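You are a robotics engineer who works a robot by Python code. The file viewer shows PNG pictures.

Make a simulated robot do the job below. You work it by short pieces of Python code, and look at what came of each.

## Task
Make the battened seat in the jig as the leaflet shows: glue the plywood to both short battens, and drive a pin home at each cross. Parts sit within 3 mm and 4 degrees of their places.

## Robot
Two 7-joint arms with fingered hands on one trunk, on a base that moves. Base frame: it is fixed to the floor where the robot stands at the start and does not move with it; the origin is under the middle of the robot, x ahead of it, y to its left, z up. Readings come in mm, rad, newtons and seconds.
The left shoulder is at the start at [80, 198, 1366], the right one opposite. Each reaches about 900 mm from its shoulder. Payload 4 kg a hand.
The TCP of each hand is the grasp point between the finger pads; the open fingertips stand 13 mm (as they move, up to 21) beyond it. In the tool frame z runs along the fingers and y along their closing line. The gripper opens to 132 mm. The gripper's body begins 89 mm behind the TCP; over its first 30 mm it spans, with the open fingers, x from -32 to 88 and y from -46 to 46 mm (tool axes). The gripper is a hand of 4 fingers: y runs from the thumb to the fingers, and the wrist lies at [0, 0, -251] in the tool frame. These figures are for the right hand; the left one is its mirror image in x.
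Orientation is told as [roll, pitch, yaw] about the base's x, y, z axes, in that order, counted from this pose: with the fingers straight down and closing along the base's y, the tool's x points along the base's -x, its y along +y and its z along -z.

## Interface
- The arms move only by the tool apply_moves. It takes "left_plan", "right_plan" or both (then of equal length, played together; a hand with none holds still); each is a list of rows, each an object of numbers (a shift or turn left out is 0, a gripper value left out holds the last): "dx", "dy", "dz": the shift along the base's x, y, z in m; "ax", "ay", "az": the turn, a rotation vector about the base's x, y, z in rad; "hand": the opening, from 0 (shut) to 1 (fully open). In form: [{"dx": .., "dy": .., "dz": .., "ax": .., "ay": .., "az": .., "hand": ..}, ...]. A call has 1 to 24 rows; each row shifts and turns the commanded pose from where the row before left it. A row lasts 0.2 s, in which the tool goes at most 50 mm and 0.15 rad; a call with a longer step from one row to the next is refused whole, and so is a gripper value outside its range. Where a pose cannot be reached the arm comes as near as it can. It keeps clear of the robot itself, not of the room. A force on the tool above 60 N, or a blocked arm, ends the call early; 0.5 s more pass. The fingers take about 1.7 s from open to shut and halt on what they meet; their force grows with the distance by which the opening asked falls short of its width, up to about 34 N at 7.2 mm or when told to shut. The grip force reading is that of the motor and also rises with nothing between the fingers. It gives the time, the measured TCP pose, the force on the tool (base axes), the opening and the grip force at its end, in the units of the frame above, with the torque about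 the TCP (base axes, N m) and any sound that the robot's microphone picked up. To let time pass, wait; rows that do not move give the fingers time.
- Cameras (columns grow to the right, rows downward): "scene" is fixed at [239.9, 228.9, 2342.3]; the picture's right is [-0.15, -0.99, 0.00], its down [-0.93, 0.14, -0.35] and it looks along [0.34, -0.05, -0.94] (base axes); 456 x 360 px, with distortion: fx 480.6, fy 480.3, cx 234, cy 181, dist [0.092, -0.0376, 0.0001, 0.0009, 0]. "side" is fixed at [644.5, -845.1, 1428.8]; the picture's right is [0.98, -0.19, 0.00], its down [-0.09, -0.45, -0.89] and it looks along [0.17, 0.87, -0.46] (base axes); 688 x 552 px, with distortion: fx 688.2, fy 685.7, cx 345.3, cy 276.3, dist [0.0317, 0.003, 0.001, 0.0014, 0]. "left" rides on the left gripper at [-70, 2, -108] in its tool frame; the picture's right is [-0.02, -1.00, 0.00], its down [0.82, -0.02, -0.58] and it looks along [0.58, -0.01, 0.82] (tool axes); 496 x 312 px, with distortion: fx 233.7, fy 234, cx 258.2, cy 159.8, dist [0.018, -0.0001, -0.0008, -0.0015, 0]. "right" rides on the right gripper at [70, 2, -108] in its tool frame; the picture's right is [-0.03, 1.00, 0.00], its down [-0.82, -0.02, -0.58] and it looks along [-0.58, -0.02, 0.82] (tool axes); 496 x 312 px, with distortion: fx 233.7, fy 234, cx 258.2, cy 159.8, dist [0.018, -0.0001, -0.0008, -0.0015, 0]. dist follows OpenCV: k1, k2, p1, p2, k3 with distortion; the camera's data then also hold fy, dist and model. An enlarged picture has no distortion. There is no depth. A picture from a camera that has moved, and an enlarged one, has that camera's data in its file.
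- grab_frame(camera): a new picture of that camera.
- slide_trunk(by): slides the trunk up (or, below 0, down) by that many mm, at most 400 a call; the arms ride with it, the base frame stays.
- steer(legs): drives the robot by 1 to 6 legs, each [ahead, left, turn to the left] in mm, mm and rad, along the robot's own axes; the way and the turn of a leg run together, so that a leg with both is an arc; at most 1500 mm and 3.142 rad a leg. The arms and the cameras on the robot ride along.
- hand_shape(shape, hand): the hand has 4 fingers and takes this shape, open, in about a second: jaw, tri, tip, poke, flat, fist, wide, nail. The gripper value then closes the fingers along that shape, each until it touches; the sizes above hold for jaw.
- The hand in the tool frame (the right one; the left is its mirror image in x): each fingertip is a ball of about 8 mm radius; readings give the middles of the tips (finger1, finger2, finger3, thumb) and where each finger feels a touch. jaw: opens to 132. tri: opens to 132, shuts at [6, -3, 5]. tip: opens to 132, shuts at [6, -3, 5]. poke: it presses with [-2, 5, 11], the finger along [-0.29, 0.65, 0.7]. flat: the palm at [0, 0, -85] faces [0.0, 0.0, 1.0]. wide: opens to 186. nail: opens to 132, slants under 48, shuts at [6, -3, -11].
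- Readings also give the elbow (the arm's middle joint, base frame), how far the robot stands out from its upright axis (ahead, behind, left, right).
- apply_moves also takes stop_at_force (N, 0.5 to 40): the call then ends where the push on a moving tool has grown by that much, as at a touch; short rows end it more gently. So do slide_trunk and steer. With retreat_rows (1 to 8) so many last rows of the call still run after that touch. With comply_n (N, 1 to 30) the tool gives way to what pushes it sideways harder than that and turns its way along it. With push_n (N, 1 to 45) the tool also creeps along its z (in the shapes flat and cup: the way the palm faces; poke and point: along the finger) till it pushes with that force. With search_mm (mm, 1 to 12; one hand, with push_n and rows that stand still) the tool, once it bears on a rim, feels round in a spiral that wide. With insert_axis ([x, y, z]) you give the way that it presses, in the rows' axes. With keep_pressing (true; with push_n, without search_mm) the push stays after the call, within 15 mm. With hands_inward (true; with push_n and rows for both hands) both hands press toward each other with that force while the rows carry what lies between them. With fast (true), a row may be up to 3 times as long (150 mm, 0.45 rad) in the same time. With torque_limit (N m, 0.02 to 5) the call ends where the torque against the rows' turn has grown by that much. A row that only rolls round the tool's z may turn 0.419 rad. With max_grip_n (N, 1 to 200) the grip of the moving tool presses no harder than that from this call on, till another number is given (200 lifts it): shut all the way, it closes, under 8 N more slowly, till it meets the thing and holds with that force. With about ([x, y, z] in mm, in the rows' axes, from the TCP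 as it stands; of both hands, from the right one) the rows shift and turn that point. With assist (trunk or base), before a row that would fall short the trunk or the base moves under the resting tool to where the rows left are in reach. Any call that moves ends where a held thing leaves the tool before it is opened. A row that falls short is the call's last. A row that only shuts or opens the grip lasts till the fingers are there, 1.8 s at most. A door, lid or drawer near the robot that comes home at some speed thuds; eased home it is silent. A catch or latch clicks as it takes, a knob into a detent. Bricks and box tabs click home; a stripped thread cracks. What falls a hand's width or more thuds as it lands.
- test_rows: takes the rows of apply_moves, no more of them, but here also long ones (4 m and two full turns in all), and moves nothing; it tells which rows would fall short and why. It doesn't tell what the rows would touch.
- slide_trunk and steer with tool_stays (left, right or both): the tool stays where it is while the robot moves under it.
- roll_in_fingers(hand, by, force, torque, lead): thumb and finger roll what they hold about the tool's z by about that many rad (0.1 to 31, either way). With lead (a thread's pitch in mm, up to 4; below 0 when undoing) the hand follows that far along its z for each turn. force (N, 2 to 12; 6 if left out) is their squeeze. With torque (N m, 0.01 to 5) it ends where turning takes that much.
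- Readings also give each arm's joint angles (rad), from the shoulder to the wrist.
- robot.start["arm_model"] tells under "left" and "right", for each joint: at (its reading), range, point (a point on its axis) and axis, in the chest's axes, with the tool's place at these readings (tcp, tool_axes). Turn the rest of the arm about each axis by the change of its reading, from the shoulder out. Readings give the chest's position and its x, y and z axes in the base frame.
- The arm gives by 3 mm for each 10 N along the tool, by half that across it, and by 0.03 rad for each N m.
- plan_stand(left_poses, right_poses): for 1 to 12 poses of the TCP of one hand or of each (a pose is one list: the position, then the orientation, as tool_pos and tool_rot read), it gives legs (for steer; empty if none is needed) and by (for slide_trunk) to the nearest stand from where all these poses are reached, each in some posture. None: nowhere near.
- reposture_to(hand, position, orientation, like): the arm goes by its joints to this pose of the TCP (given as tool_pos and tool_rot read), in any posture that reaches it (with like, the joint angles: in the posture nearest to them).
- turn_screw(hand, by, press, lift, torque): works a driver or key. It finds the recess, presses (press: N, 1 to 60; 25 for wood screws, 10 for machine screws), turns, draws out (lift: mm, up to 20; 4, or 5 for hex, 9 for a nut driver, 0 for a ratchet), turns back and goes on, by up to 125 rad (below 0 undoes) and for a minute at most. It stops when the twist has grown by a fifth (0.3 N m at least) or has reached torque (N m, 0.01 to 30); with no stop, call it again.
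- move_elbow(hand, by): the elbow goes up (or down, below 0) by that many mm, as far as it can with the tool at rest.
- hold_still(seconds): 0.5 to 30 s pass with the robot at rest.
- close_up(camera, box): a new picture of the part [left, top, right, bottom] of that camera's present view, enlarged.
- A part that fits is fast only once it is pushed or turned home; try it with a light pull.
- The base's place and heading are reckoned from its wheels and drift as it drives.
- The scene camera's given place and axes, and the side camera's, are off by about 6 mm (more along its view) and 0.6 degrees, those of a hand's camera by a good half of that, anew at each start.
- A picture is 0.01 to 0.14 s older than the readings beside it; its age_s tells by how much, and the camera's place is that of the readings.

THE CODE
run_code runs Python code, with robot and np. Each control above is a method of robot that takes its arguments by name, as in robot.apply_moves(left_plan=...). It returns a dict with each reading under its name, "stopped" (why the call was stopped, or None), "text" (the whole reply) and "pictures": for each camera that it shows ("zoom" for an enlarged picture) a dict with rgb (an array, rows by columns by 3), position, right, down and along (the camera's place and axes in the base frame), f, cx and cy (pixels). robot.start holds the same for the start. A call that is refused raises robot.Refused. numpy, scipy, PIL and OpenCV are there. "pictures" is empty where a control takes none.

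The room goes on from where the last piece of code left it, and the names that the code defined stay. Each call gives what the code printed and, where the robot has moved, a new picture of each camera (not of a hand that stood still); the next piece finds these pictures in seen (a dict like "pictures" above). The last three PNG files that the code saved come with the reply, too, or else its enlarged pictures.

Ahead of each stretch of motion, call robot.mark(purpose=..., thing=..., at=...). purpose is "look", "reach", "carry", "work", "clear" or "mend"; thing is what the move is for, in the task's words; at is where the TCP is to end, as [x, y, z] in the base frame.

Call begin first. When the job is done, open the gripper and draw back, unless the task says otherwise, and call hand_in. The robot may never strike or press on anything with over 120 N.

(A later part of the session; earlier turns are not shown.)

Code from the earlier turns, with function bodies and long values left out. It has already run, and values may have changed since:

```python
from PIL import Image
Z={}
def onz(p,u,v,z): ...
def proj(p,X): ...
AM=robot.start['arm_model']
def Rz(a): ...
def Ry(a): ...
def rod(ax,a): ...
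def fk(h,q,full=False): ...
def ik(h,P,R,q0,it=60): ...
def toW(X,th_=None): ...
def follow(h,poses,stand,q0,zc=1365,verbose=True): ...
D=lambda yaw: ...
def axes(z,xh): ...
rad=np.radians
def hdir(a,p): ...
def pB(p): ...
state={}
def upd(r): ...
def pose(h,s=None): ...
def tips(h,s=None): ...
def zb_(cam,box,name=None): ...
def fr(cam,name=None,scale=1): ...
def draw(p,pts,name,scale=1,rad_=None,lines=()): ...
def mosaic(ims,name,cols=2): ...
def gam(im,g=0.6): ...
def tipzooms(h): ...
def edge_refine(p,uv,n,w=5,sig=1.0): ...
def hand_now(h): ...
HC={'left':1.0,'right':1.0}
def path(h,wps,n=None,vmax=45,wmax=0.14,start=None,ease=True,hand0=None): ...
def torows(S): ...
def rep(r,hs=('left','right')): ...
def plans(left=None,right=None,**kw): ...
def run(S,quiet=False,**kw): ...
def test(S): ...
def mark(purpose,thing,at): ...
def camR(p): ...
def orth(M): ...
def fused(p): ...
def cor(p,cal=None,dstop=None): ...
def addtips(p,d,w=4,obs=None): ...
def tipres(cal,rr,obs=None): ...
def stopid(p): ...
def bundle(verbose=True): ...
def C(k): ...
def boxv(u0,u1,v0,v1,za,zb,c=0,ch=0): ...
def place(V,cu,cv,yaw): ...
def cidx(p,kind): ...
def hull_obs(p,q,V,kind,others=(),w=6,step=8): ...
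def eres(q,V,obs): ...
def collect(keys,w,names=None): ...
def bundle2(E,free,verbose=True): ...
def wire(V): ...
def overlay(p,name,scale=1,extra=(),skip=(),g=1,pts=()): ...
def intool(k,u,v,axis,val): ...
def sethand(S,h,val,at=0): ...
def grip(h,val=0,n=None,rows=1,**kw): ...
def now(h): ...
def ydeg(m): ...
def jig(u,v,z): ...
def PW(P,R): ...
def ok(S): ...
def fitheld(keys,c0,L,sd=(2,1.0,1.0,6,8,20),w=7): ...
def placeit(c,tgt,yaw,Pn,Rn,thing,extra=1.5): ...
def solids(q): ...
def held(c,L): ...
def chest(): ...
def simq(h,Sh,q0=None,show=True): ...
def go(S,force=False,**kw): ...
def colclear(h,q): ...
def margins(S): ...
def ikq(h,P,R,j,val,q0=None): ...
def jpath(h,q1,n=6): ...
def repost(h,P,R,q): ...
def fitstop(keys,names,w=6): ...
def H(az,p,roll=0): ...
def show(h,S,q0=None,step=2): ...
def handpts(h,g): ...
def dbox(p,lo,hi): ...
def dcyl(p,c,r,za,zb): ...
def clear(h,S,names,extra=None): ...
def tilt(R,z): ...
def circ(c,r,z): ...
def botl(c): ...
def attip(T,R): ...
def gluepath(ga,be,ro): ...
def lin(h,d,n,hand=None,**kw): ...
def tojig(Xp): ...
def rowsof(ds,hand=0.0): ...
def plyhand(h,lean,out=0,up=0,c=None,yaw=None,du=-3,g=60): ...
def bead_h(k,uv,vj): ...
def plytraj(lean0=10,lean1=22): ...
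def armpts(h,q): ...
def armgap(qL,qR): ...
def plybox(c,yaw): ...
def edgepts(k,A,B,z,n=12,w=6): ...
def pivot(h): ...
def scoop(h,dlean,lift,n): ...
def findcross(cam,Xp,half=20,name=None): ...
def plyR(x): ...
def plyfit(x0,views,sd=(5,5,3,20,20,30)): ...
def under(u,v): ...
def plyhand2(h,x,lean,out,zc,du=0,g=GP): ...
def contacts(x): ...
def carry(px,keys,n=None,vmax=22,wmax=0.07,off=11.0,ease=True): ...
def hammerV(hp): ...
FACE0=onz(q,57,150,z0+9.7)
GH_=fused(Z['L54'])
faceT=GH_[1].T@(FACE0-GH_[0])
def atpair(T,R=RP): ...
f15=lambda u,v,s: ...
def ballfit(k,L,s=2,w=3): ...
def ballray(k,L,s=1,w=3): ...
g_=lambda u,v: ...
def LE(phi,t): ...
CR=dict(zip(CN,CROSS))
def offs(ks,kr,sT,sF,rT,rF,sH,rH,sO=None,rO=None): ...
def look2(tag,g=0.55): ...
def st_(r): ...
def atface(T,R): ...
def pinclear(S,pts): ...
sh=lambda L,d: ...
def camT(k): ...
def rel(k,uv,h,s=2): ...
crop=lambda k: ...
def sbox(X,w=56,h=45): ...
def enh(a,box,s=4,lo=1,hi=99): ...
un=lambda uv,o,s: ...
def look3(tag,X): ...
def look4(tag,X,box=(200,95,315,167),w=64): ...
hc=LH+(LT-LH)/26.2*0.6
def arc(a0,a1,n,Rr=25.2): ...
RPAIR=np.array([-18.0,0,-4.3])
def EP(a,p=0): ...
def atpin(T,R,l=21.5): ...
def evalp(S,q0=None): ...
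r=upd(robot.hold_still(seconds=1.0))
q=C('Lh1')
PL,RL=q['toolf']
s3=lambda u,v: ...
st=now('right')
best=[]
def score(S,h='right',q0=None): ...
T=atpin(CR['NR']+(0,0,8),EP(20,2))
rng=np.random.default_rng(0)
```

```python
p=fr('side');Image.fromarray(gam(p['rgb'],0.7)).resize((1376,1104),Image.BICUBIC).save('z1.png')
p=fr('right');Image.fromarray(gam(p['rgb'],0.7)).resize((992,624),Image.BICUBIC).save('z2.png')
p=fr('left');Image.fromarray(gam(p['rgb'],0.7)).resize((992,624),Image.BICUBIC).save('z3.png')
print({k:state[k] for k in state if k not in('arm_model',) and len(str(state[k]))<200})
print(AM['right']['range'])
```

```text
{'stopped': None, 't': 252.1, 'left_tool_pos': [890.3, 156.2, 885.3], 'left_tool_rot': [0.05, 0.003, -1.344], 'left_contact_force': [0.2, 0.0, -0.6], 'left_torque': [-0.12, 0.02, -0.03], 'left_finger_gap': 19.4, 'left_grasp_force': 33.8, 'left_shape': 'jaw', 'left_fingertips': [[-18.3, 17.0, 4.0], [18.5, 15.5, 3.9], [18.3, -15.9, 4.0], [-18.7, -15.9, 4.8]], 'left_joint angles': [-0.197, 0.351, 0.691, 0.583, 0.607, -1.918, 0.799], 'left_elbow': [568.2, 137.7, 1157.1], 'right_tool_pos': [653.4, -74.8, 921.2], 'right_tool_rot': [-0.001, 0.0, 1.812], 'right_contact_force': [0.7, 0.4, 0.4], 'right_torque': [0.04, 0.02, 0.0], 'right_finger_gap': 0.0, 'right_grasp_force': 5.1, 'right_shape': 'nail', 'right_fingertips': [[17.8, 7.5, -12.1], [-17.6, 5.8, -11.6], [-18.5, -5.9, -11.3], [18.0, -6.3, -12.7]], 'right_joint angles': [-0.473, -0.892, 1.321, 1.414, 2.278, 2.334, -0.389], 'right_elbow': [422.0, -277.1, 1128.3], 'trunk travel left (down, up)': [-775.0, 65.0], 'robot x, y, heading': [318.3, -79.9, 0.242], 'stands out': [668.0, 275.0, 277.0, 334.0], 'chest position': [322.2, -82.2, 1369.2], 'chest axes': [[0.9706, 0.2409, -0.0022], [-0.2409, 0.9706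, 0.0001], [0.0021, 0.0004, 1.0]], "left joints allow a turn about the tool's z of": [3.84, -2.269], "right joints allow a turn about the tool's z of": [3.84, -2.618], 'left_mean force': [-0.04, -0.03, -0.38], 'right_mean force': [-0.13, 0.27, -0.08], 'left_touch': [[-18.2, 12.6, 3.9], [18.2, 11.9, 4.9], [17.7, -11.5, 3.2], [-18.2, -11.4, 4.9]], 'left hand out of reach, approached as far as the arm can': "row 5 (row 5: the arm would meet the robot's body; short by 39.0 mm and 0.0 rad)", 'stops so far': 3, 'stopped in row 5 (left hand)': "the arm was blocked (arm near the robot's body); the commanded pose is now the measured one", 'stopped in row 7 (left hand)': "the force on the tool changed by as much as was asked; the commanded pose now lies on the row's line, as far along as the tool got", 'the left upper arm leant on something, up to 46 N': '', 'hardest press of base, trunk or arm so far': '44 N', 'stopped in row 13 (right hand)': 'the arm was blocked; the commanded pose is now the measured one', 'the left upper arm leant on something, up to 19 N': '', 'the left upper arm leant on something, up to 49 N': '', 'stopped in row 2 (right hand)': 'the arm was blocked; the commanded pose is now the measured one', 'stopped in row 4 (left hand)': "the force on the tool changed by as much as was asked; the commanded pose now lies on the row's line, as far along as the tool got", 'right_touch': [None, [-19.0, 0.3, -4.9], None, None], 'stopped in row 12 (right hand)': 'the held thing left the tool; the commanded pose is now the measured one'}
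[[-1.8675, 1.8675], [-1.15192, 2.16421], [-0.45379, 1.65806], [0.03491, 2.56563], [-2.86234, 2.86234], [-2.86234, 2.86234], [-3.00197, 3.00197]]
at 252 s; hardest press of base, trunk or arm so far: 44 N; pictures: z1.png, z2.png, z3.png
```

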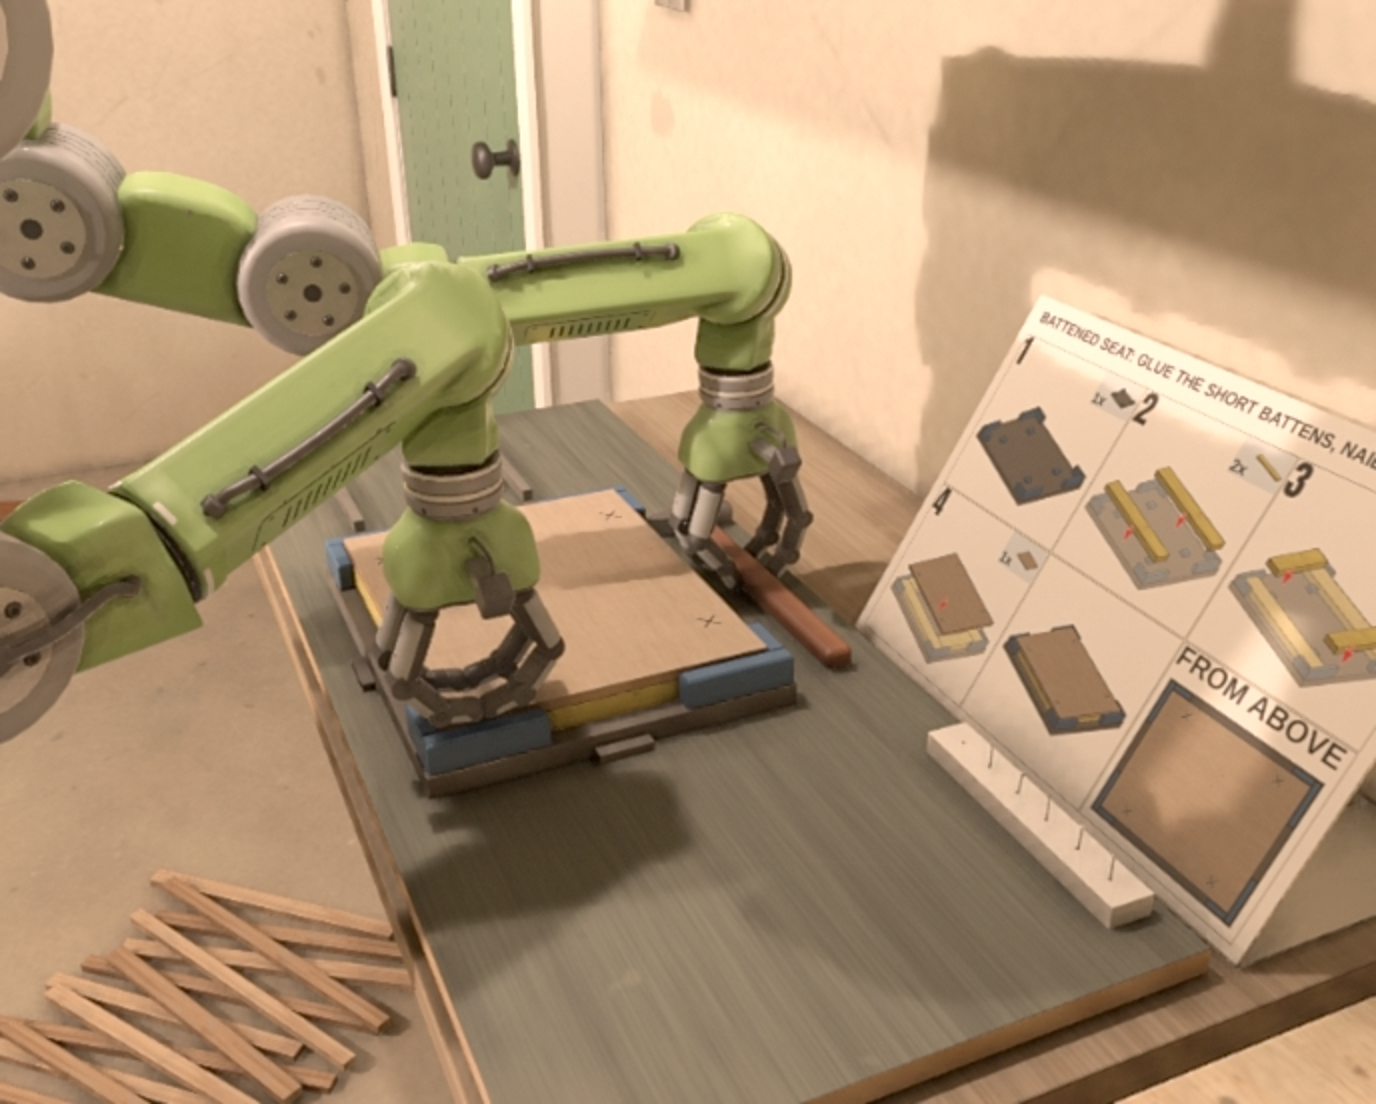

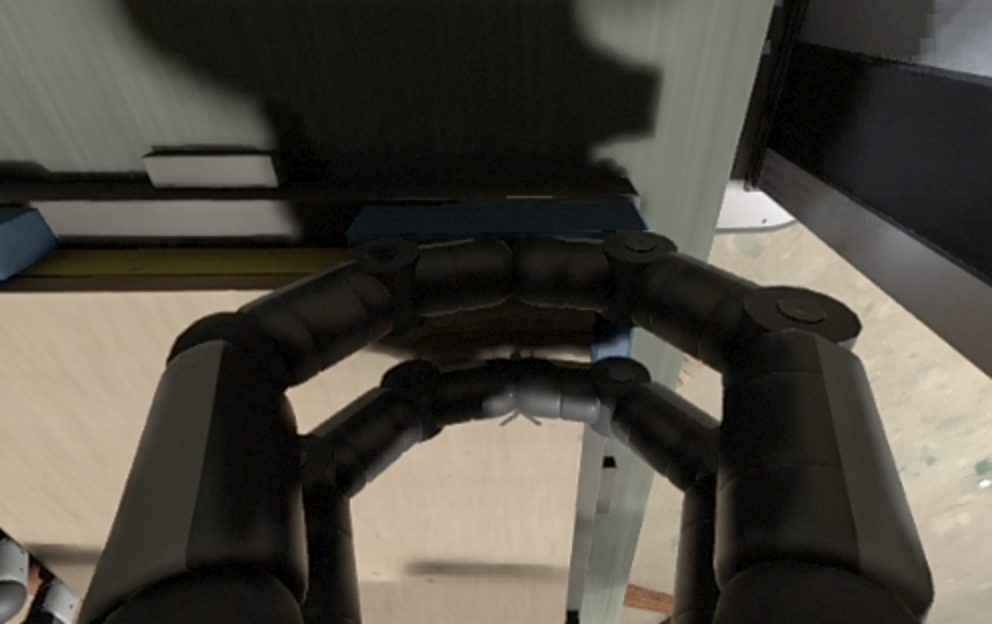

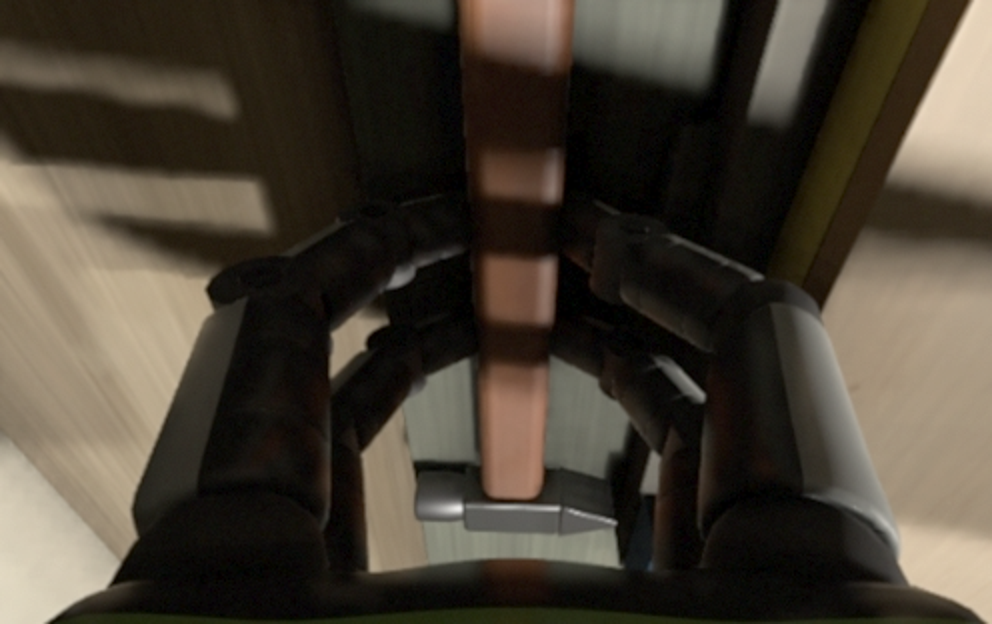

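```python
Cp,Cr=chest()
qR=np.array(state['right_joint angles'],float);qL=np.array(state['left_joint angles'],float)
def fkw(h,q):
    p,r=fk(h,q);return Cr@p+Cp,Cr@r
def ikw(h,P,R,q0,it=80): return ik(h,Cr.T@(P-Cp),Cr.T@R,q0,it)
def marg(h,q):
    rg=np.array(AM[h]['range']);return np.minimum(q-rg[:,0],rg[:,1]-q)
rng=np.random.default_rng(0)
def family(h,P,R,n=60):
    out=[];rg=np.array(AM[h]['range'])
    for i in range(n):
        q,e=ikw(h,P,R,rng.uniform(rg[:,0]*0.8,rg[:,1]*0.8))
        if e<2e-3: out.append(q)
    return sorted(out,key=lambda q:(q[5]>0,q[0]))
print(CR)
for a in (20,30,40):
    P,R=atpin((617.3,-179.4,925),EP(a,0))
    print('a',a,np.round(P))
    for q in family('right',P,R,40):
        if q[5]>0: print('  ',np.round(q,2).tolist(),'m',round(marg('right',q).min(),2),'col',round(colclear('right',q)))
```

```text
{'NR': array([ 616.91, -181.46,  912.87]), 'NL': array([619.16,  18.53, 913.23]), 'FL': array([814.15,  16.33, 913.22]), 'FR': array([ 811.89, -183.66,  912.87])}
a 20 [ 621. -178.  964.]
   [-1.42, -0.51, -0.38, 2.16, 1.05, 1.29, -0.03] m 0.08 col 125
   [-1.42, -0.94, 0.46, 1.7, 1.02, 1.3, 0.04] m 0.21 col 165
   [-1.42, -0.79, 0.17, 1.87, 1.04, 1.29, -0.01] m 0.36 col 152
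   [-1.42, -0.74, 0.09, 1.92, 1.05, 1.29, -0.02] m 0.41 col 148
   [-1.42, -0.77, 0.14, 1.89, 1.04, 1.29, -0.01] m 0.38 col 150
   [-1.42, -1.14, 0.85, 1.42, 0.97, 1.32, 0.13] m 0.01 col 179
   [-1.42, -1.09, 0.75, 1.5, 0.98, 1.32, 0.1] m 0.06 col 176
   [-1.42, -0.68, -0.04, 1.99, 1.05, 1.29, -0.02] m 0.41 col 141
a 30 [ 621. -177.  964.]
   [-1.02, -0.81, 0.05, 1.97, 0.81, 0.71, 0.49] m 0.34 col 117
   [-1.02, -0.96, 0.35, 1.79, 0.77, 0.73, 0.53] m 0.19 col 125
   [-1.02, -0.6, -0.36, 2.18, 0.82, 0.7, 0.48] m 0.09 col 108
   [-1.02, -0.67, -0.22, 2.11, 0.82, 0.7, 0.48] m 0.24 col 111
   [-1.02, -1.04, 0.49, 1.7, 0.73, 0.74, 0.56] m 0.11 col 129
   [-1.02, -0.67, -0.22, 2.11, 0.82, 0.7, 0.48] m 0.23 col 111
   [-1.02, -0.58, -0.4, 2.19, 0.81, 0.7, 0.49] m 0.06 col 108
   [-1.02, -0.82, 0.08, 1.95, 0.8, 0.7, 0.49] m 0.33 col 118
   [-1.02, -0.73, -0.11, 2.05, 0.82, 0.7, 0.48] m 0.35 col 113
   [-1.02, -0.92, 0.27, 1.84, 0.78, 0.72, 0.52] m 0.23 col 123
   [-1.02, -0.71, -0.14, 2.07, 0.82, 0.7, 0.48] m 0.31 col 112
   [-1.02, -0.9, 0.22, 1.87, 0.78, 0.71, 0.51] m 0.25 col 122
   [-1.02, -0.66, -0.24, 2.12, 0.82, 0.7, 0.48] m 0.22 col 110
   [-1.02, -0.64, -0.29, 2.14, 0.82, 0.7, 0.48] m 0.17 col 109
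   [-1.02, -0.86, 0.14, 1.92, 0.8, 0.71, 0.5] m 0.3 col 119
   [-1.02, -0.67, -0.22, 2.11, 0.82, 0.69, 0.48] m 0.24 col 111
   [-1.02, -0.78, -0.0, 1.99, 0.81, 0.7, 0.49] m 0.37 col 116
   [-1.01, -0.55, -0.45, 2.22, 0.81, 0.7, 0.5] m 0.0 col 107
a 40 [ 621. -177.  964.]
   [-0.29, -1.11, 0.61, 1.62, -0.95, 0.69, 2.07] m 0.04 col 64
   [-0.29, -0.96, 0.33, 1.8, -1.0, 0.65, 2.15] m 0.19 col 71
   [-0.29, -0.72, -0.14, 2.07, -1.04, 0.62, 2.22] m 0.31 col 66
   [-0.29, -1.15, 0.69, 1.57, -0.94, 0.71, 2.05] m 0.0 col 62
   [-0.29, -1.15, 0.69, 1.57, -0.94, 0.71, 2.05] m 0.0 col 62
   [-0.29, -1.13, 0.65, 1.59, -0.95, 0.7, 2.06] m 0.02 col 63
   [-0.29, -0.85, 0.12, 1.93, -1.03, 0.63, 2.2] m 0.3 col 70
   [-0.29, -0.56, -0.45, 2.22, -1.04, 0.63, 2.21] m 0.0 col 59
   [-0.29, -0.76, -0.06, 2.03, -1.04, 0.62, 2.22] m 0.39 col 67
   [-0.29, -0.62, -0.33, 2.16, -1.04, 0.62, 2.22] m 0.13 col 62
   [-0.29, -0.57, -0.44, 2.21, -1.04, 0.63, 2.21] m 0.02 col 59
   [-0.29, -0.86, 0.14, 1.92, -1.03, 0.63, 2.2] m 0.29 col 70
at 252 s; hardest press of base, trunk or arm so far: 44 N; pictures: none, as the robot has not moved
```

```python
def jpath(h,q0,q1,n=20,lift=0,prof=None):
    S=[]
    for t in np.linspace(0,1,n+1):
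        P,R=fkw(h,q0+(q1-q0)*t);S.append((P,R,HC[h]))
    return S
P,R=atpin((617.3,-179.4,935),EP(28,0))
q1,e=ikw('right',P,R,[-1.02,-0.8,0.1,1.95,0.8,0.7,0.49]);print(np.round(q1,2),e)
S=jpath('right',qR,q1,16)
for p,r,_ in S: print(np.round(p),'z',np.round(r[:,2],2),'x',np.round(r[:,0],2))
print(clear('right',S,['top','bench']))
Q=simq('right',S)
print(np.round(Q,2))
print(fkw('right',qR)[0],pose('right')[0])
```

```text
[-1.13 -0.84  0.12  1.97  0.94  0.83  0.31] 0.0004884616293278026
[ 616. -229.  922.] z [-0.  0. -1.] x [-0. -1. -0.]
[ 624. -253.  905.] z [ 0.08 -0.11 -0.99] x [ 0.02 -0.99  0.12]
[ 634. -275.  895.] z [ 0.17 -0.22 -0.96] x [ 0.04 -0.97  0.23]
[ 644. -294.  889.] z [ 0.27 -0.31 -0.91] x [ 0.06 -0.94  0.34]
[ 655. -311.  889.] z [ 0.37 -0.38 -0.85] x [ 0.08 -0.89  0.44]
[ 666. -323.  893.] z [ 0.47 -0.43 -0.77] x [ 0.1  -0.84  0.53]
[ 676. -330.  901.] z [ 0.58 -0.46 -0.68] x [ 0.11 -0.78  0.62]
[ 686. -332.  911.] z [ 0.68 -0.45 -0.58] x [ 0.11 -0.71  0.69]
[ 694. -328.  923.] z [ 0.77 -0.43 -0.48] x [ 0.12 -0.64  0.76]
[ 699. -320.  936.] z [ 0.85 -0.37 -0.38] x [ 0.12 -0.57  0.82]
[ 701. -306.  949.] z [ 0.91 -0.29 -0.29] x [ 0.11 -0.49  0.86]
[ 699. -289.  960.] z [ 0.96 -0.19 -0.2 ] x [ 0.11 -0.41  0.91]
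[ 693. -268.  970.] z [ 0.99 -0.07 -0.13] x [ 0.1  -0.33  0.94]
[ 682. -245.  976.] z [ 1.    0.06 -0.07] x [ 0.08 -0.25  0.97]
[ 666. -221.  980.] z [ 0.98  0.2  -0.03] x [ 0.06 -0.17  0.98]
[ 646. -198.  979.] z [ 0.94  0.34 -0.  ] x [ 0.03 -0.08  1.  ]
[ 621. -177.  974.] z [ 0.88  0.47 -0.  ] x [ 0. -0.  1.]
{'top': array([ -6, -11,   6,  17,  26,  31,  35,  31,  29,  28,  29,  30,  34,  36,  35,  33,  31]), 'bench': array([38, 19,  6, -2, -4, -2,  4, 14, 25, 36, 45, 54, 61, 62, 59, 56, 56])}
right end [-1.13, -1.15, 0.68, 1.61, 0.83, 0.88, 0.42] min [-1.13, -1.15, 0.68, 1.41, 0.83, 0.88, -0.39] max [-0.47, -0.89, 1.32, 1.61, 2.28, 2.33, 0.42] err 0.0
[[-0.47 -0.89  1.32  1.41  2.28  2.33 -0.39]
 [-0.51 -0.9   1.27  1.43  2.2   2.23 -0.34]
 [-0.55 -0.91  1.21  1.45  2.13  2.12 -0.28]
 [-0.6  -0.93  1.16  1.47  2.05  2.02 -0.23]
 [-0.64 -0.94  1.12  1.48  1.96  1.92 -0.18]
 [-0.68 -0.95  1.07  1.49  1.88  1.82 -0.12]
 [-0.72 -0.97  1.03  1.5   1.79  1.72 -0.07]
 [-0.76 -0.99  0.99  1.51  1.7   1.63 -0.02]
 [-0.8  -1.    0.95  1.52  1.61  1.54  0.04]
 [-0.84 -1.02  0.91  1.53  1.52  1.45  0.09]
 [-0.88 -1.04  0.88  1.54  1.42  1.37  0.14]
 [-0.92 -1.05  0.84  1.55  1.32  1.29  0.19]
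 [-0.97 -1.07  0.81  1.56  1.22  1.2   0.24]
 [-1.01 -1.09  0.78  1.57  1.12  1.12  0.28]
 [-1.05 -1.11  0.74  1.59  1.03  1.04  0.33]
 [-1.09 -1.13  0.71  1.6   0.93  0.96  0.38]
 [-1.13 -1.15  0.68  1.61  0.83  0.88  0.42]]
[ 616.3  -229.38  921.78] [ 616.31 -229.54  921.2 ]
at 252 s; hardest press of base, trunk or arm so far: 44 N; pictures: none, as the robot has not moved
```

```python
aa=28
RE=EP(aa,0)
Pe,_=atpin((617.3,-179.4,921),RE)
q1,e=ikw('right',Pe,RE,[-1.13,-0.9,0.25,1.9,0.94,0.83,0.31])
P0,R0=pose('right')
J=jpath('right',qR,q1,4)
def wp_(b):
    W=[]
    for k,(t,z) in enumerate(((0.25,958),(0.5,978),(0.75,982))):
        pj=J[k+1][0];pl=P0+(Pe-P0)*t;p=pl+(pj-pl)*b;p[2]=z;W.append((p,J[k+1][1]))
    return W+[(Pe,RE)]
pinx=np.array([[*(RPAIR+(-21.5,0,0)),1]])
for b in (0,0.3,0.6,1):
    S=path('right',wp_(b));Q,t=evalp(S);print(b,len(S),t,ok({'right':S}));print(clear('right',S,['top','bench'],pinx))
print(GH_,pose('left'))
```

```text
0 21 [-1.13, -1.15, 0.73, 1.51, 0.78, 0.91, 0.47] err 0.1 col 80 maxj [2.28, 2.41, 0.47] j2 -1.15 j3 0.73..1.46 j4 1.51 True
{'top': array([-6, -3,  4, 11, 16, 21, 25, 30, 33, 35, 35, 35, 34, 33, 31, 30, 26, 21, 14,  9,  7]), 'bench': array([37, 41, 47, 54, 60, 65, 69, 73, 77, 79, 79, 78, 77, 75, 73, 72, 69, 64, 54, 47, 43])}
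0.3 21 [-1.13, -1.15, 0.73, 1.51, 0.78, 0.91, 0.47] err 0.1 col 80 maxj [2.28, 2.33, 0.47] j2 -1.15 j3 0.73..1.42 j4 1.51 True
{'top': array([-6, -3,  4, 11, 16, 21, 25, 30, 33, 35, 35, 35, 34, 33, 31, 30, 26, 21, 14,  9,  7]), 'bench': array([37, 41, 47, 54, 60, 65, 69, 73, 77, 79, 79, 78, 77, 75, 73, 72, 66, 58, 51, 46, 43])}
0.6 21 [-1.13, -1.15, 0.73, 1.52, 0.78, 0.91, 0.47] err 0.0 col 80 maxj [2.28, 2.33, 0.47] j2 -1.15 j3 0.73..1.38 j4 1.52 True
{'top': array([-6, -3,  4, 14, 24, 30, 33, 36, 39, 40, 40, 38, 35, 33, 31, 30, 26, 21, 14,  9,  7]), 'bench': array([37, 41, 47, 54, 60, 65, 69, 73, 77, 79, 79, 78, 77, 75, 73, 69, 61, 54, 48, 45, 43])}
1 21 [-1.13, -1.12, 0.67, 1.55, 0.8, 0.9, 0.46] err 0.2 col 79 maxj [2.28, 2.33, 0.46] j2 -1.14 j3 0.67..1.36 j4 1.63 True
{'top': array([-6, -3,  9, 27, 41, 52, 60, 67, 73, 78, 76, 67, 58, 49, 39, 31, 26, 21, 14,  9,  7]), 'bench': array([37, 41, 47, 54, 60, 65, 69, 73, 77, 79, 79, 78, 77, 75, 73, 68, 61, 53, 46, 43, 43])}
(array([901.27, -62.91, 884.9 ]), array([[ 0.01,  1.  ,  0.05],
       [ 1.  , -0.02,  0.  ],
       [ 0.  ,  0.05, -1.  ]])) (array([901.76, -62.2 , 885.3 ]), array([[ 0.02,  1.  ,  0.05],
       [ 1.  , -0.02,  0.  ],
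       [ 0.  ,  0.05, -1.  ]]))
at 252 s; hardest press of base, trunk or arm so far: 44 N; pictures: scene, side
```

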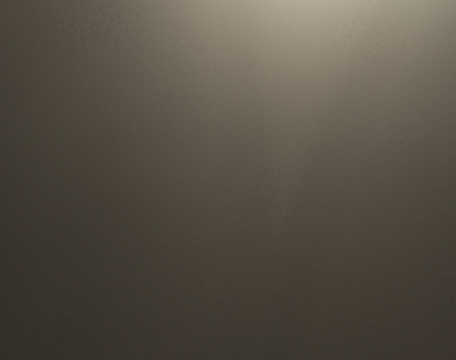

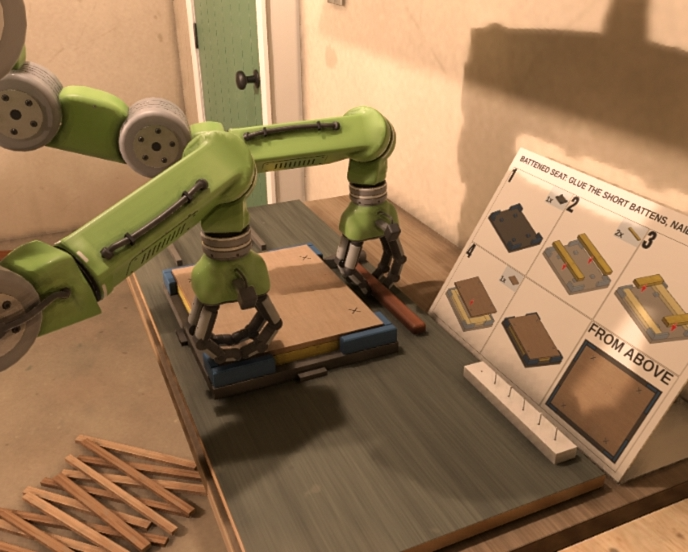

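```python
RG=pose('left')[1].copy()
PEEN=np.array([106.5,-43,14.1])   # bottom of the peen's edge in the left tool frame
def atpeen(T,psi): 
    R=Rz(rad(psi))@RG;return np.array(T,float)-R@PEEN,R
HAM=np.array([(x,0,5,12) for x in np.linspace(-160,95,12)]+[(106.5,y,4.6,13) for y in(-15,0,15,30)]+[(106.5,-30,4.6,10.5),(106.5,-40,4.6,10)],float)
def wpts(h,P,R,g,extra=None):
    hp=handpts(h,g*132 if h=='right' else 19)
    if extra is not None: hp=np.vstack([hp,extra])
    return np.c_[P+hp[:,:3]@R.T,hp[:,3]]
def handgap(S):
    o=[]
    for l,r in zip(S['left'],S['right']):
        a=wpts('left',*l,HAM);b=wpts('right',*r)
        o.append((np.linalg.norm(a[:,None,:3]-b[None,:,:3],axis=2)-a[:,None,3]-b[None,:,3]).min())
    return np.round(o).astype(int)
dirv=lambda a:np.array([np.cos(rad(a)),np.sin(rad(a)),0])
NRp=np.array([617.3,-179.4,912.0])
Pl,Rl=atpeen(NRp+dirv(aa)*32+(0,0,36),aa);print(Pl)
PL0=pose('left')[0]
WL=[(PL0+(-2,0,45),RG),((850,-95,960),Rz(rad(5))@RG),((790,-170,966),Rz(rad(16))@RG),(Pl,Rl)]
S=plans(left=WL,right=wp_(0.8))
print(len(S['left']),handgap(S))
print(clear('left',S['left'],['top','leaflet','fences'],HAM))
QL=show('left',S['left']);QR=show('right',S['right'])
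print([round(armgap(a,b)) for a,b in zip(QL,QR)]);print(ok(S))
```

```text
[ 731.69 -239.99  963.91]
21 [205 207 212 216 212 199 182 164 146 130 118 105  91  73  49  30  21  20  25  12  11]
{'top': array([11, 17, 16, 16, 17, 18, 24, 27, 30, 31, 33, 34, 35, 35, 35, 35, 35, 34, 34, 33, 33]), 'leaflet': array([ 36,  40,  47,  56,  65,  77,  89, 100, 108, 113, 118, 123, 127, 131, 135, 139, 143, 147, 151, 153, 155]), 'fences': array([ 5,  2,  2,  3, 12, 21, 25, 31, 34, 35, 36, 37, 38, 39, 39, 39, 39, 38, 39, 41, 42])}
left end [-0.69, -0.13, 1.34, 0.61, 0.76, -2.26, 1.96] min [-0.69, -0.13, 0.68, 0.58, 0.6, -2.27, 0.79] max [-0.2, 0.36, 1.34, 0.68, 0.79, -1.91, 1.96] err 0.001
   [140, 137, 130, 109, 92, 82, 79, 79, 83, 89, 92]
right end [-1.13, -1.15, 0.73, 1.51, 0.78, 0.91, 0.47] min [-1.13, -1.15, 0.73, 1.41, 0.78, 0.91, -0.4] max [-0.47, -0.89, 1.37, 1.56, 2.28, 2.33, 0.47] err 0.0
   [80, 81, 90, 104, 115, 128, 140, 145, 144, 147, 147]
[108, 106, 100, 93, 83, 69, 64, 62, 64, 71, 86, 100, 114, 128, 127, 118, 115, 115, 119, 123, 125]
True
at 252 s; hardest press of base, trunk or arm so far: 44 N; pictures: scene, side
```

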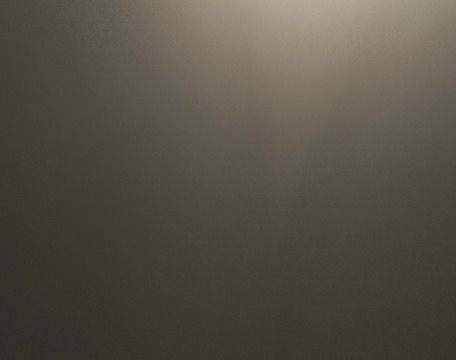

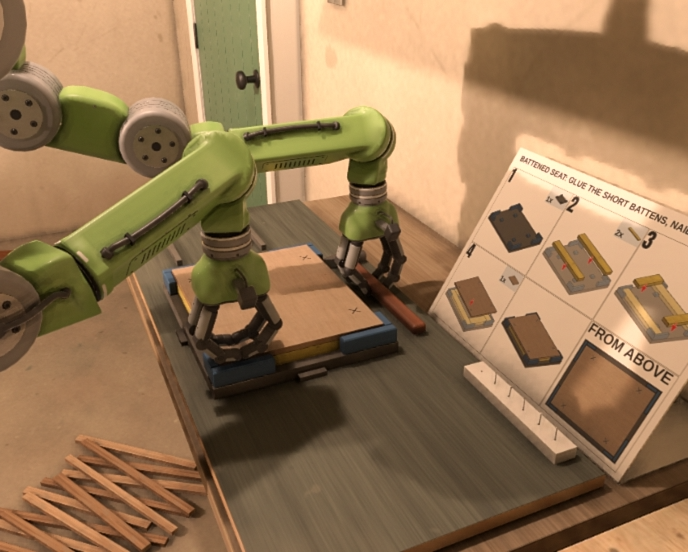

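```python
Pl,Rl=atpeen(NRp+dirv(aa)*40+(0,0,36),aa)
WL=[(PL0+(1,0,50),RG),((855,-95,962),Rz(rad(5))@RG),((800,-170,966),Rz(rad(16))@RG),(Pl,Rl)]
S=plans(left=WL,right=wp_(0.6))
print(len(S['left']),handgap(S))
print(clear('left',S['left'],['top','leaflet','fences'],HAM))
mark('carry','pin 1 upright to the near right cross, hammer brought beside it',Pe)
r=run(S)
st_(r)
```

```text
21 [205 207 210 212 212 198 182 164 148 133 124 115 103  83  62  50  38  35  31  21  18]
{'top': array([11, 17, 17, 18, 23, 22, 26, 29, 31, 32, 33, 34, 35, 35, 35, 35, 35, 34, 34, 33, 33]), 'leaflet': array([ 36,  40,  46,  54,  62,  73,  84,  95, 103, 108, 112, 115, 119, 122, 126, 130, 135, 139, 144, 147, 149]), 'fences': array([ 5,  3,  3,  5, 15, 23, 28, 32, 37, 36, 37, 38, 38, 39, 39, 39, 38, 38, 38, 38, 39])}
t 257.5 stopped None
left [ 738.18 -237.85  965.1 ] rpy [  2.75   0.23 -62.94] F [ 0.15  0.17 -2.5 ] T [-0.16, -0.07, 0.02] gap 19.4 grip 33.2 q [-0.672, -0.126, 1.393, 0.541, 0.756, -2.241, 1.936]
right [ 622.46 -176.36  960.1 ] rpy [-117.28   89.84   90.32] F [-0.63 -0.05  0.  ] T [0.01, -0.01, 0.01] gap 0.0 grip 4.9 q [-1.127, -1.148, 0.716, 1.55, 0.806, 0.895, 0.447]
  > left_touch: [[-18.2, 12.7, 4.9], [18.1, 12.3, 3.9], [17.6, -12.3, 3.8], [-19.1, -12.2, 4.6]]
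  > left joints allow a turn about the tool's z of: [5.411, -1.047]
  > right joints allow a turn about the tool's z of: [2.618, -3.491]
  > hardest press of base, trunk or arm so far: 44 N
  > stops so far: 3
257.5 gap 0.0 grip 4.9 [[17.6, 5.0, -11.3], [-18.1, 5.0, -11.8], [-18.6, -5.9, -11.3], [18.5, -5.9, -11.2]] None
at 258 s; hardest press of base, trunk or arm so far: 44 N; pictures: scene, right, left, side
```

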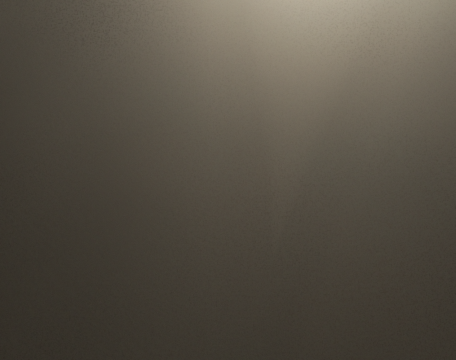

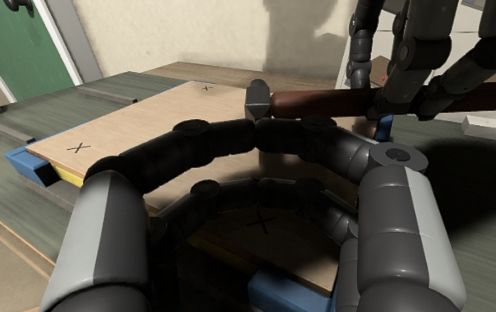

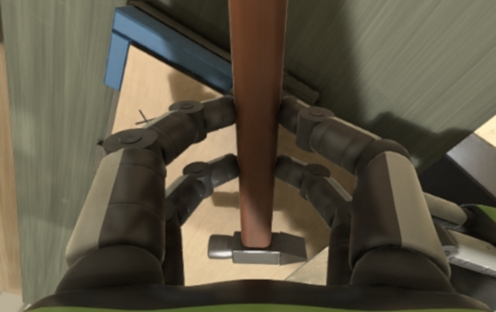

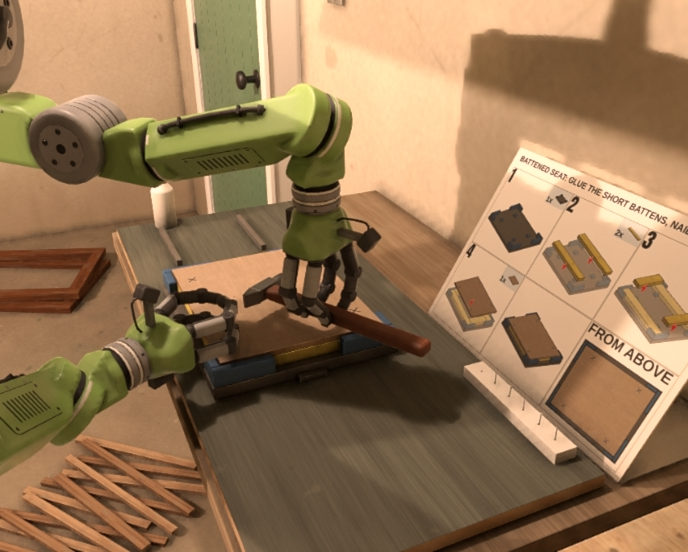

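```python
look4('e1',(620,-178,935),box=(200,150,330,232),w=72)
Z['Le1']=zb_('left',[270,200,400,282]);Image.fromarray(gam(Z['Le1']['rgb'],0.7)).resize((992,624),Image.BICUBIC).save('z3.png')
print(state.get('right_touch'))
```

```text
[ 621.98 -175.81  960.21]
[None, [-19.0, 0.3, -4.9], None, None]
at 258 s; hardest press of base, trunk or arm so far: 44 N; pictures: z2.png, z1.png, z3.png
```

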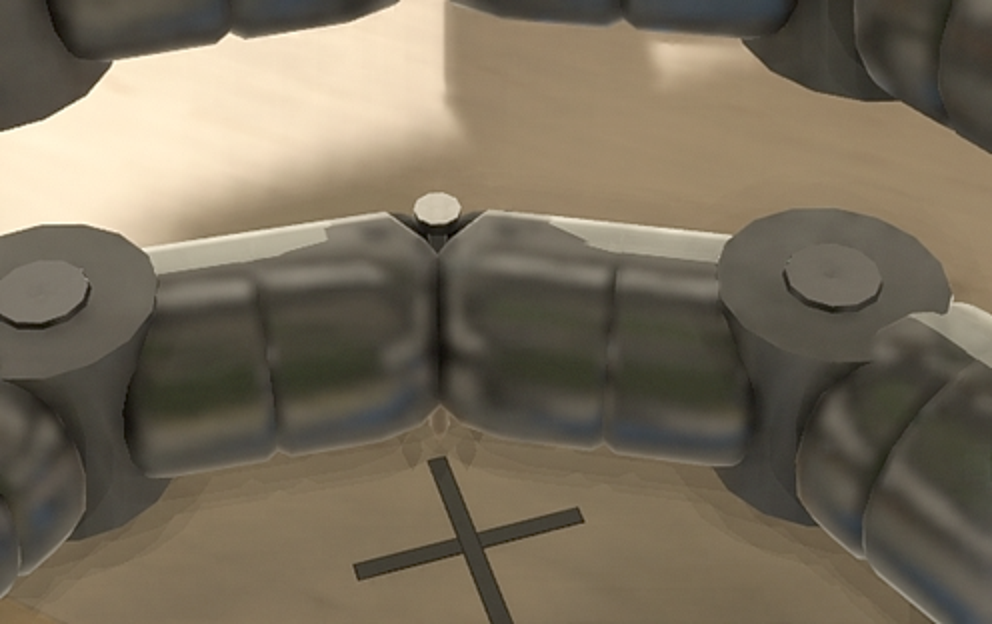

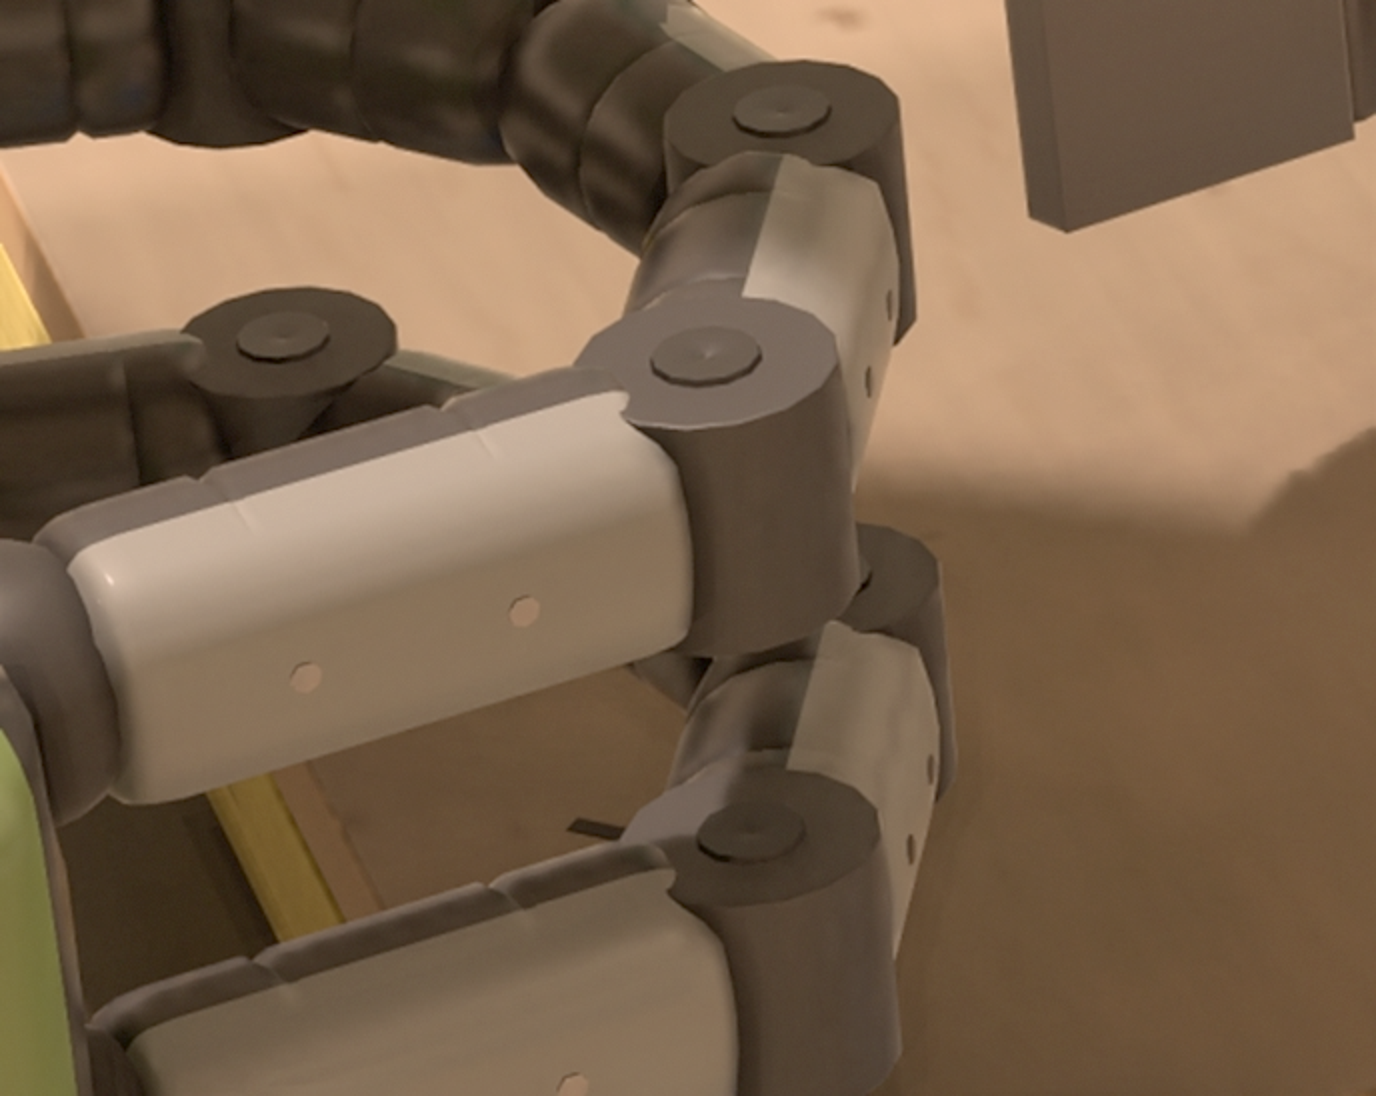

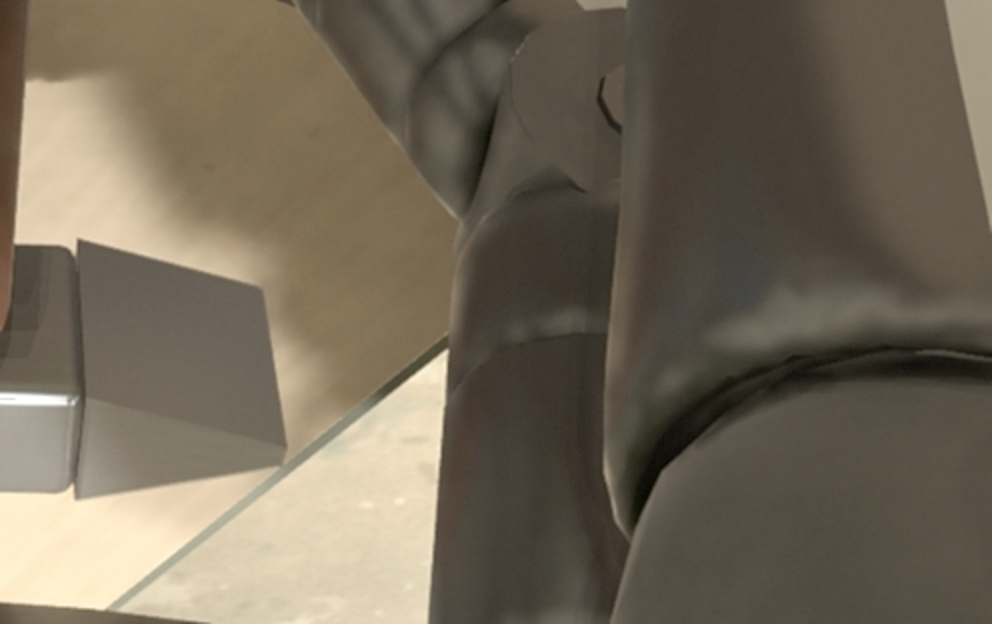

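```python
Z['Re2']=zb_('right',[218,170,301,222+4]);a=Z['Re2']['rgb'];print(a.shape,Z['Re2']['f']);Image.fromarray(gam(a,0.8)).resize((a.shape[1]*3,a.shape[0]*3),Image.BICUBIC).save('z2.png')
k='Re1'
for nm,(u,v),ax,val in (('head',(437,208),0,-12.5),('head',(437,208),2,-4.6),('pt',(439,433),0,-38.7),('pt',(439,433),2,-4.6)):
    print(nm,intool(k,*f15(u,v,2),ax,val))
for z in (911,912,913): print(z,onz(C(k),*f15(470,543,2),z))
print(C(k)['toolf'],C(k)['f'],RPAIR)
```

```text
(312, 496, 3) 1301.6
head [-12.5   -0.19  -3.78]
head [-11.83  -0.18  -4.6 ]
pt [-38.7   -0.74  -1.4 ]
pt [-35.34  -0.65  -4.6 ]
911 [ 618.98 -179.1   911.  ]
912 [ 618.24 -179.5   912.  ]
913 [ 617.49 -179.89  913.  ]
(array([ 621.98, -175.81,  960.21]), array([[ 0.  ,  0.46,  0.89],
       [-0.  , -0.89,  0.46],
       [ 1.  , -0.  ,  0.  ]])) 889.7 [-18.    0.   -4.3]
at 258 s; hardest press of base, trunk or arm so far: 44 N; pictures: z2.png
```

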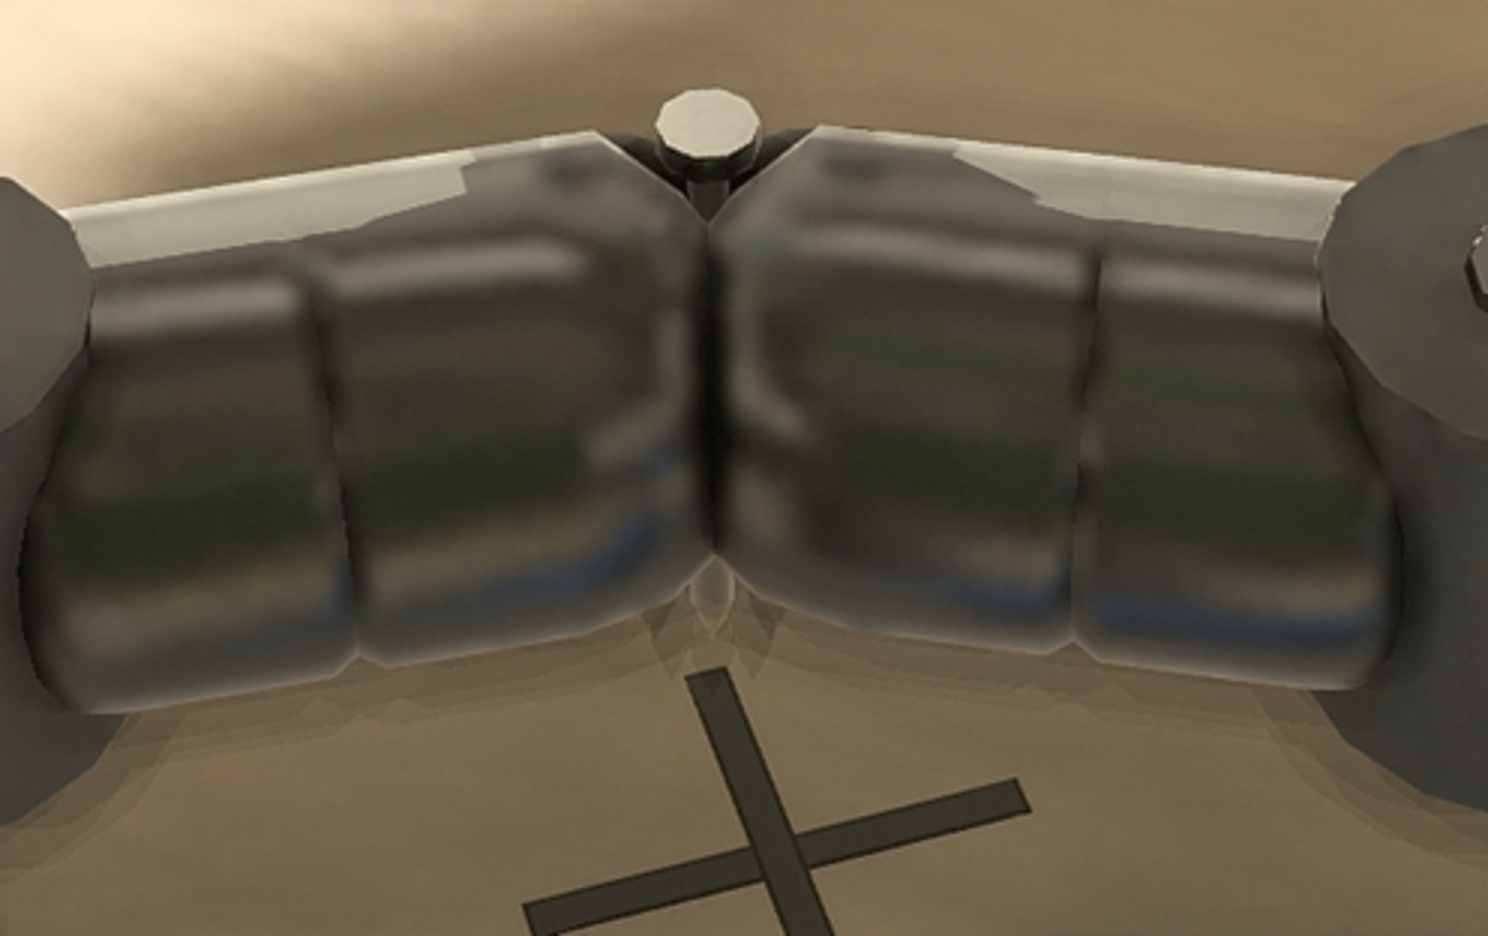

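```python
q=C('Le1');P,R=q['toolf']
cor_=np.array([(104.5,-43,14.1),(104.5,-43,-4.9),(108.4,-43,-4.9),(96,-21,14.1),(96,-21,-4.9),(117,-21,-4.9)])
print(np.round((proj(q,P+cor_@R.T)+0.5)*2-0.5))
print('seen',[(262,290),(287,446),(283,462),(79,240),(85,398),(76,499)])
Z['Re3']=zb_('right',[220,70,320,133]);a=Z['Re3']['rgb'];Image.fromarray(gam(a,0.7)).resize((992,624),Image.BICUBIC).save('z2.png')
qq=C('Re3');print(np.round((proj(qq,P+cor_@R.T)+0.5)*2-0.5))
qs=C('se1');print(np.round((proj(qs,P+np.vstack([cor_,[(108.4,-43,14.1)]])@R.T)+0.5)*2-0.5))
```

```text
[[263. 312.]
 [291. 466.]
 [286. 487.]
 [ 77. 261.]
 [ 90. 416.]
 [ 75. 528.]]
seen [(262, 290), (287, 446), (283, 462), (79, 240), (85, 398), (76, 499)]
[[426. 706.]
 [422. 460.]
 [362. 461.]
 [533. 547.]
 [537. 314.]
 [246. 320.]]
[[1067.  194.]
 [1040.  -30.]
 [1001.  -45.]
 [1361.   99.]
 [1337. -123.]
 [1132. -206.]
 [1029.  178.]]
at 258 s; hardest press of base, trunk or arm so far: 44 N; pictures: z2.png
```

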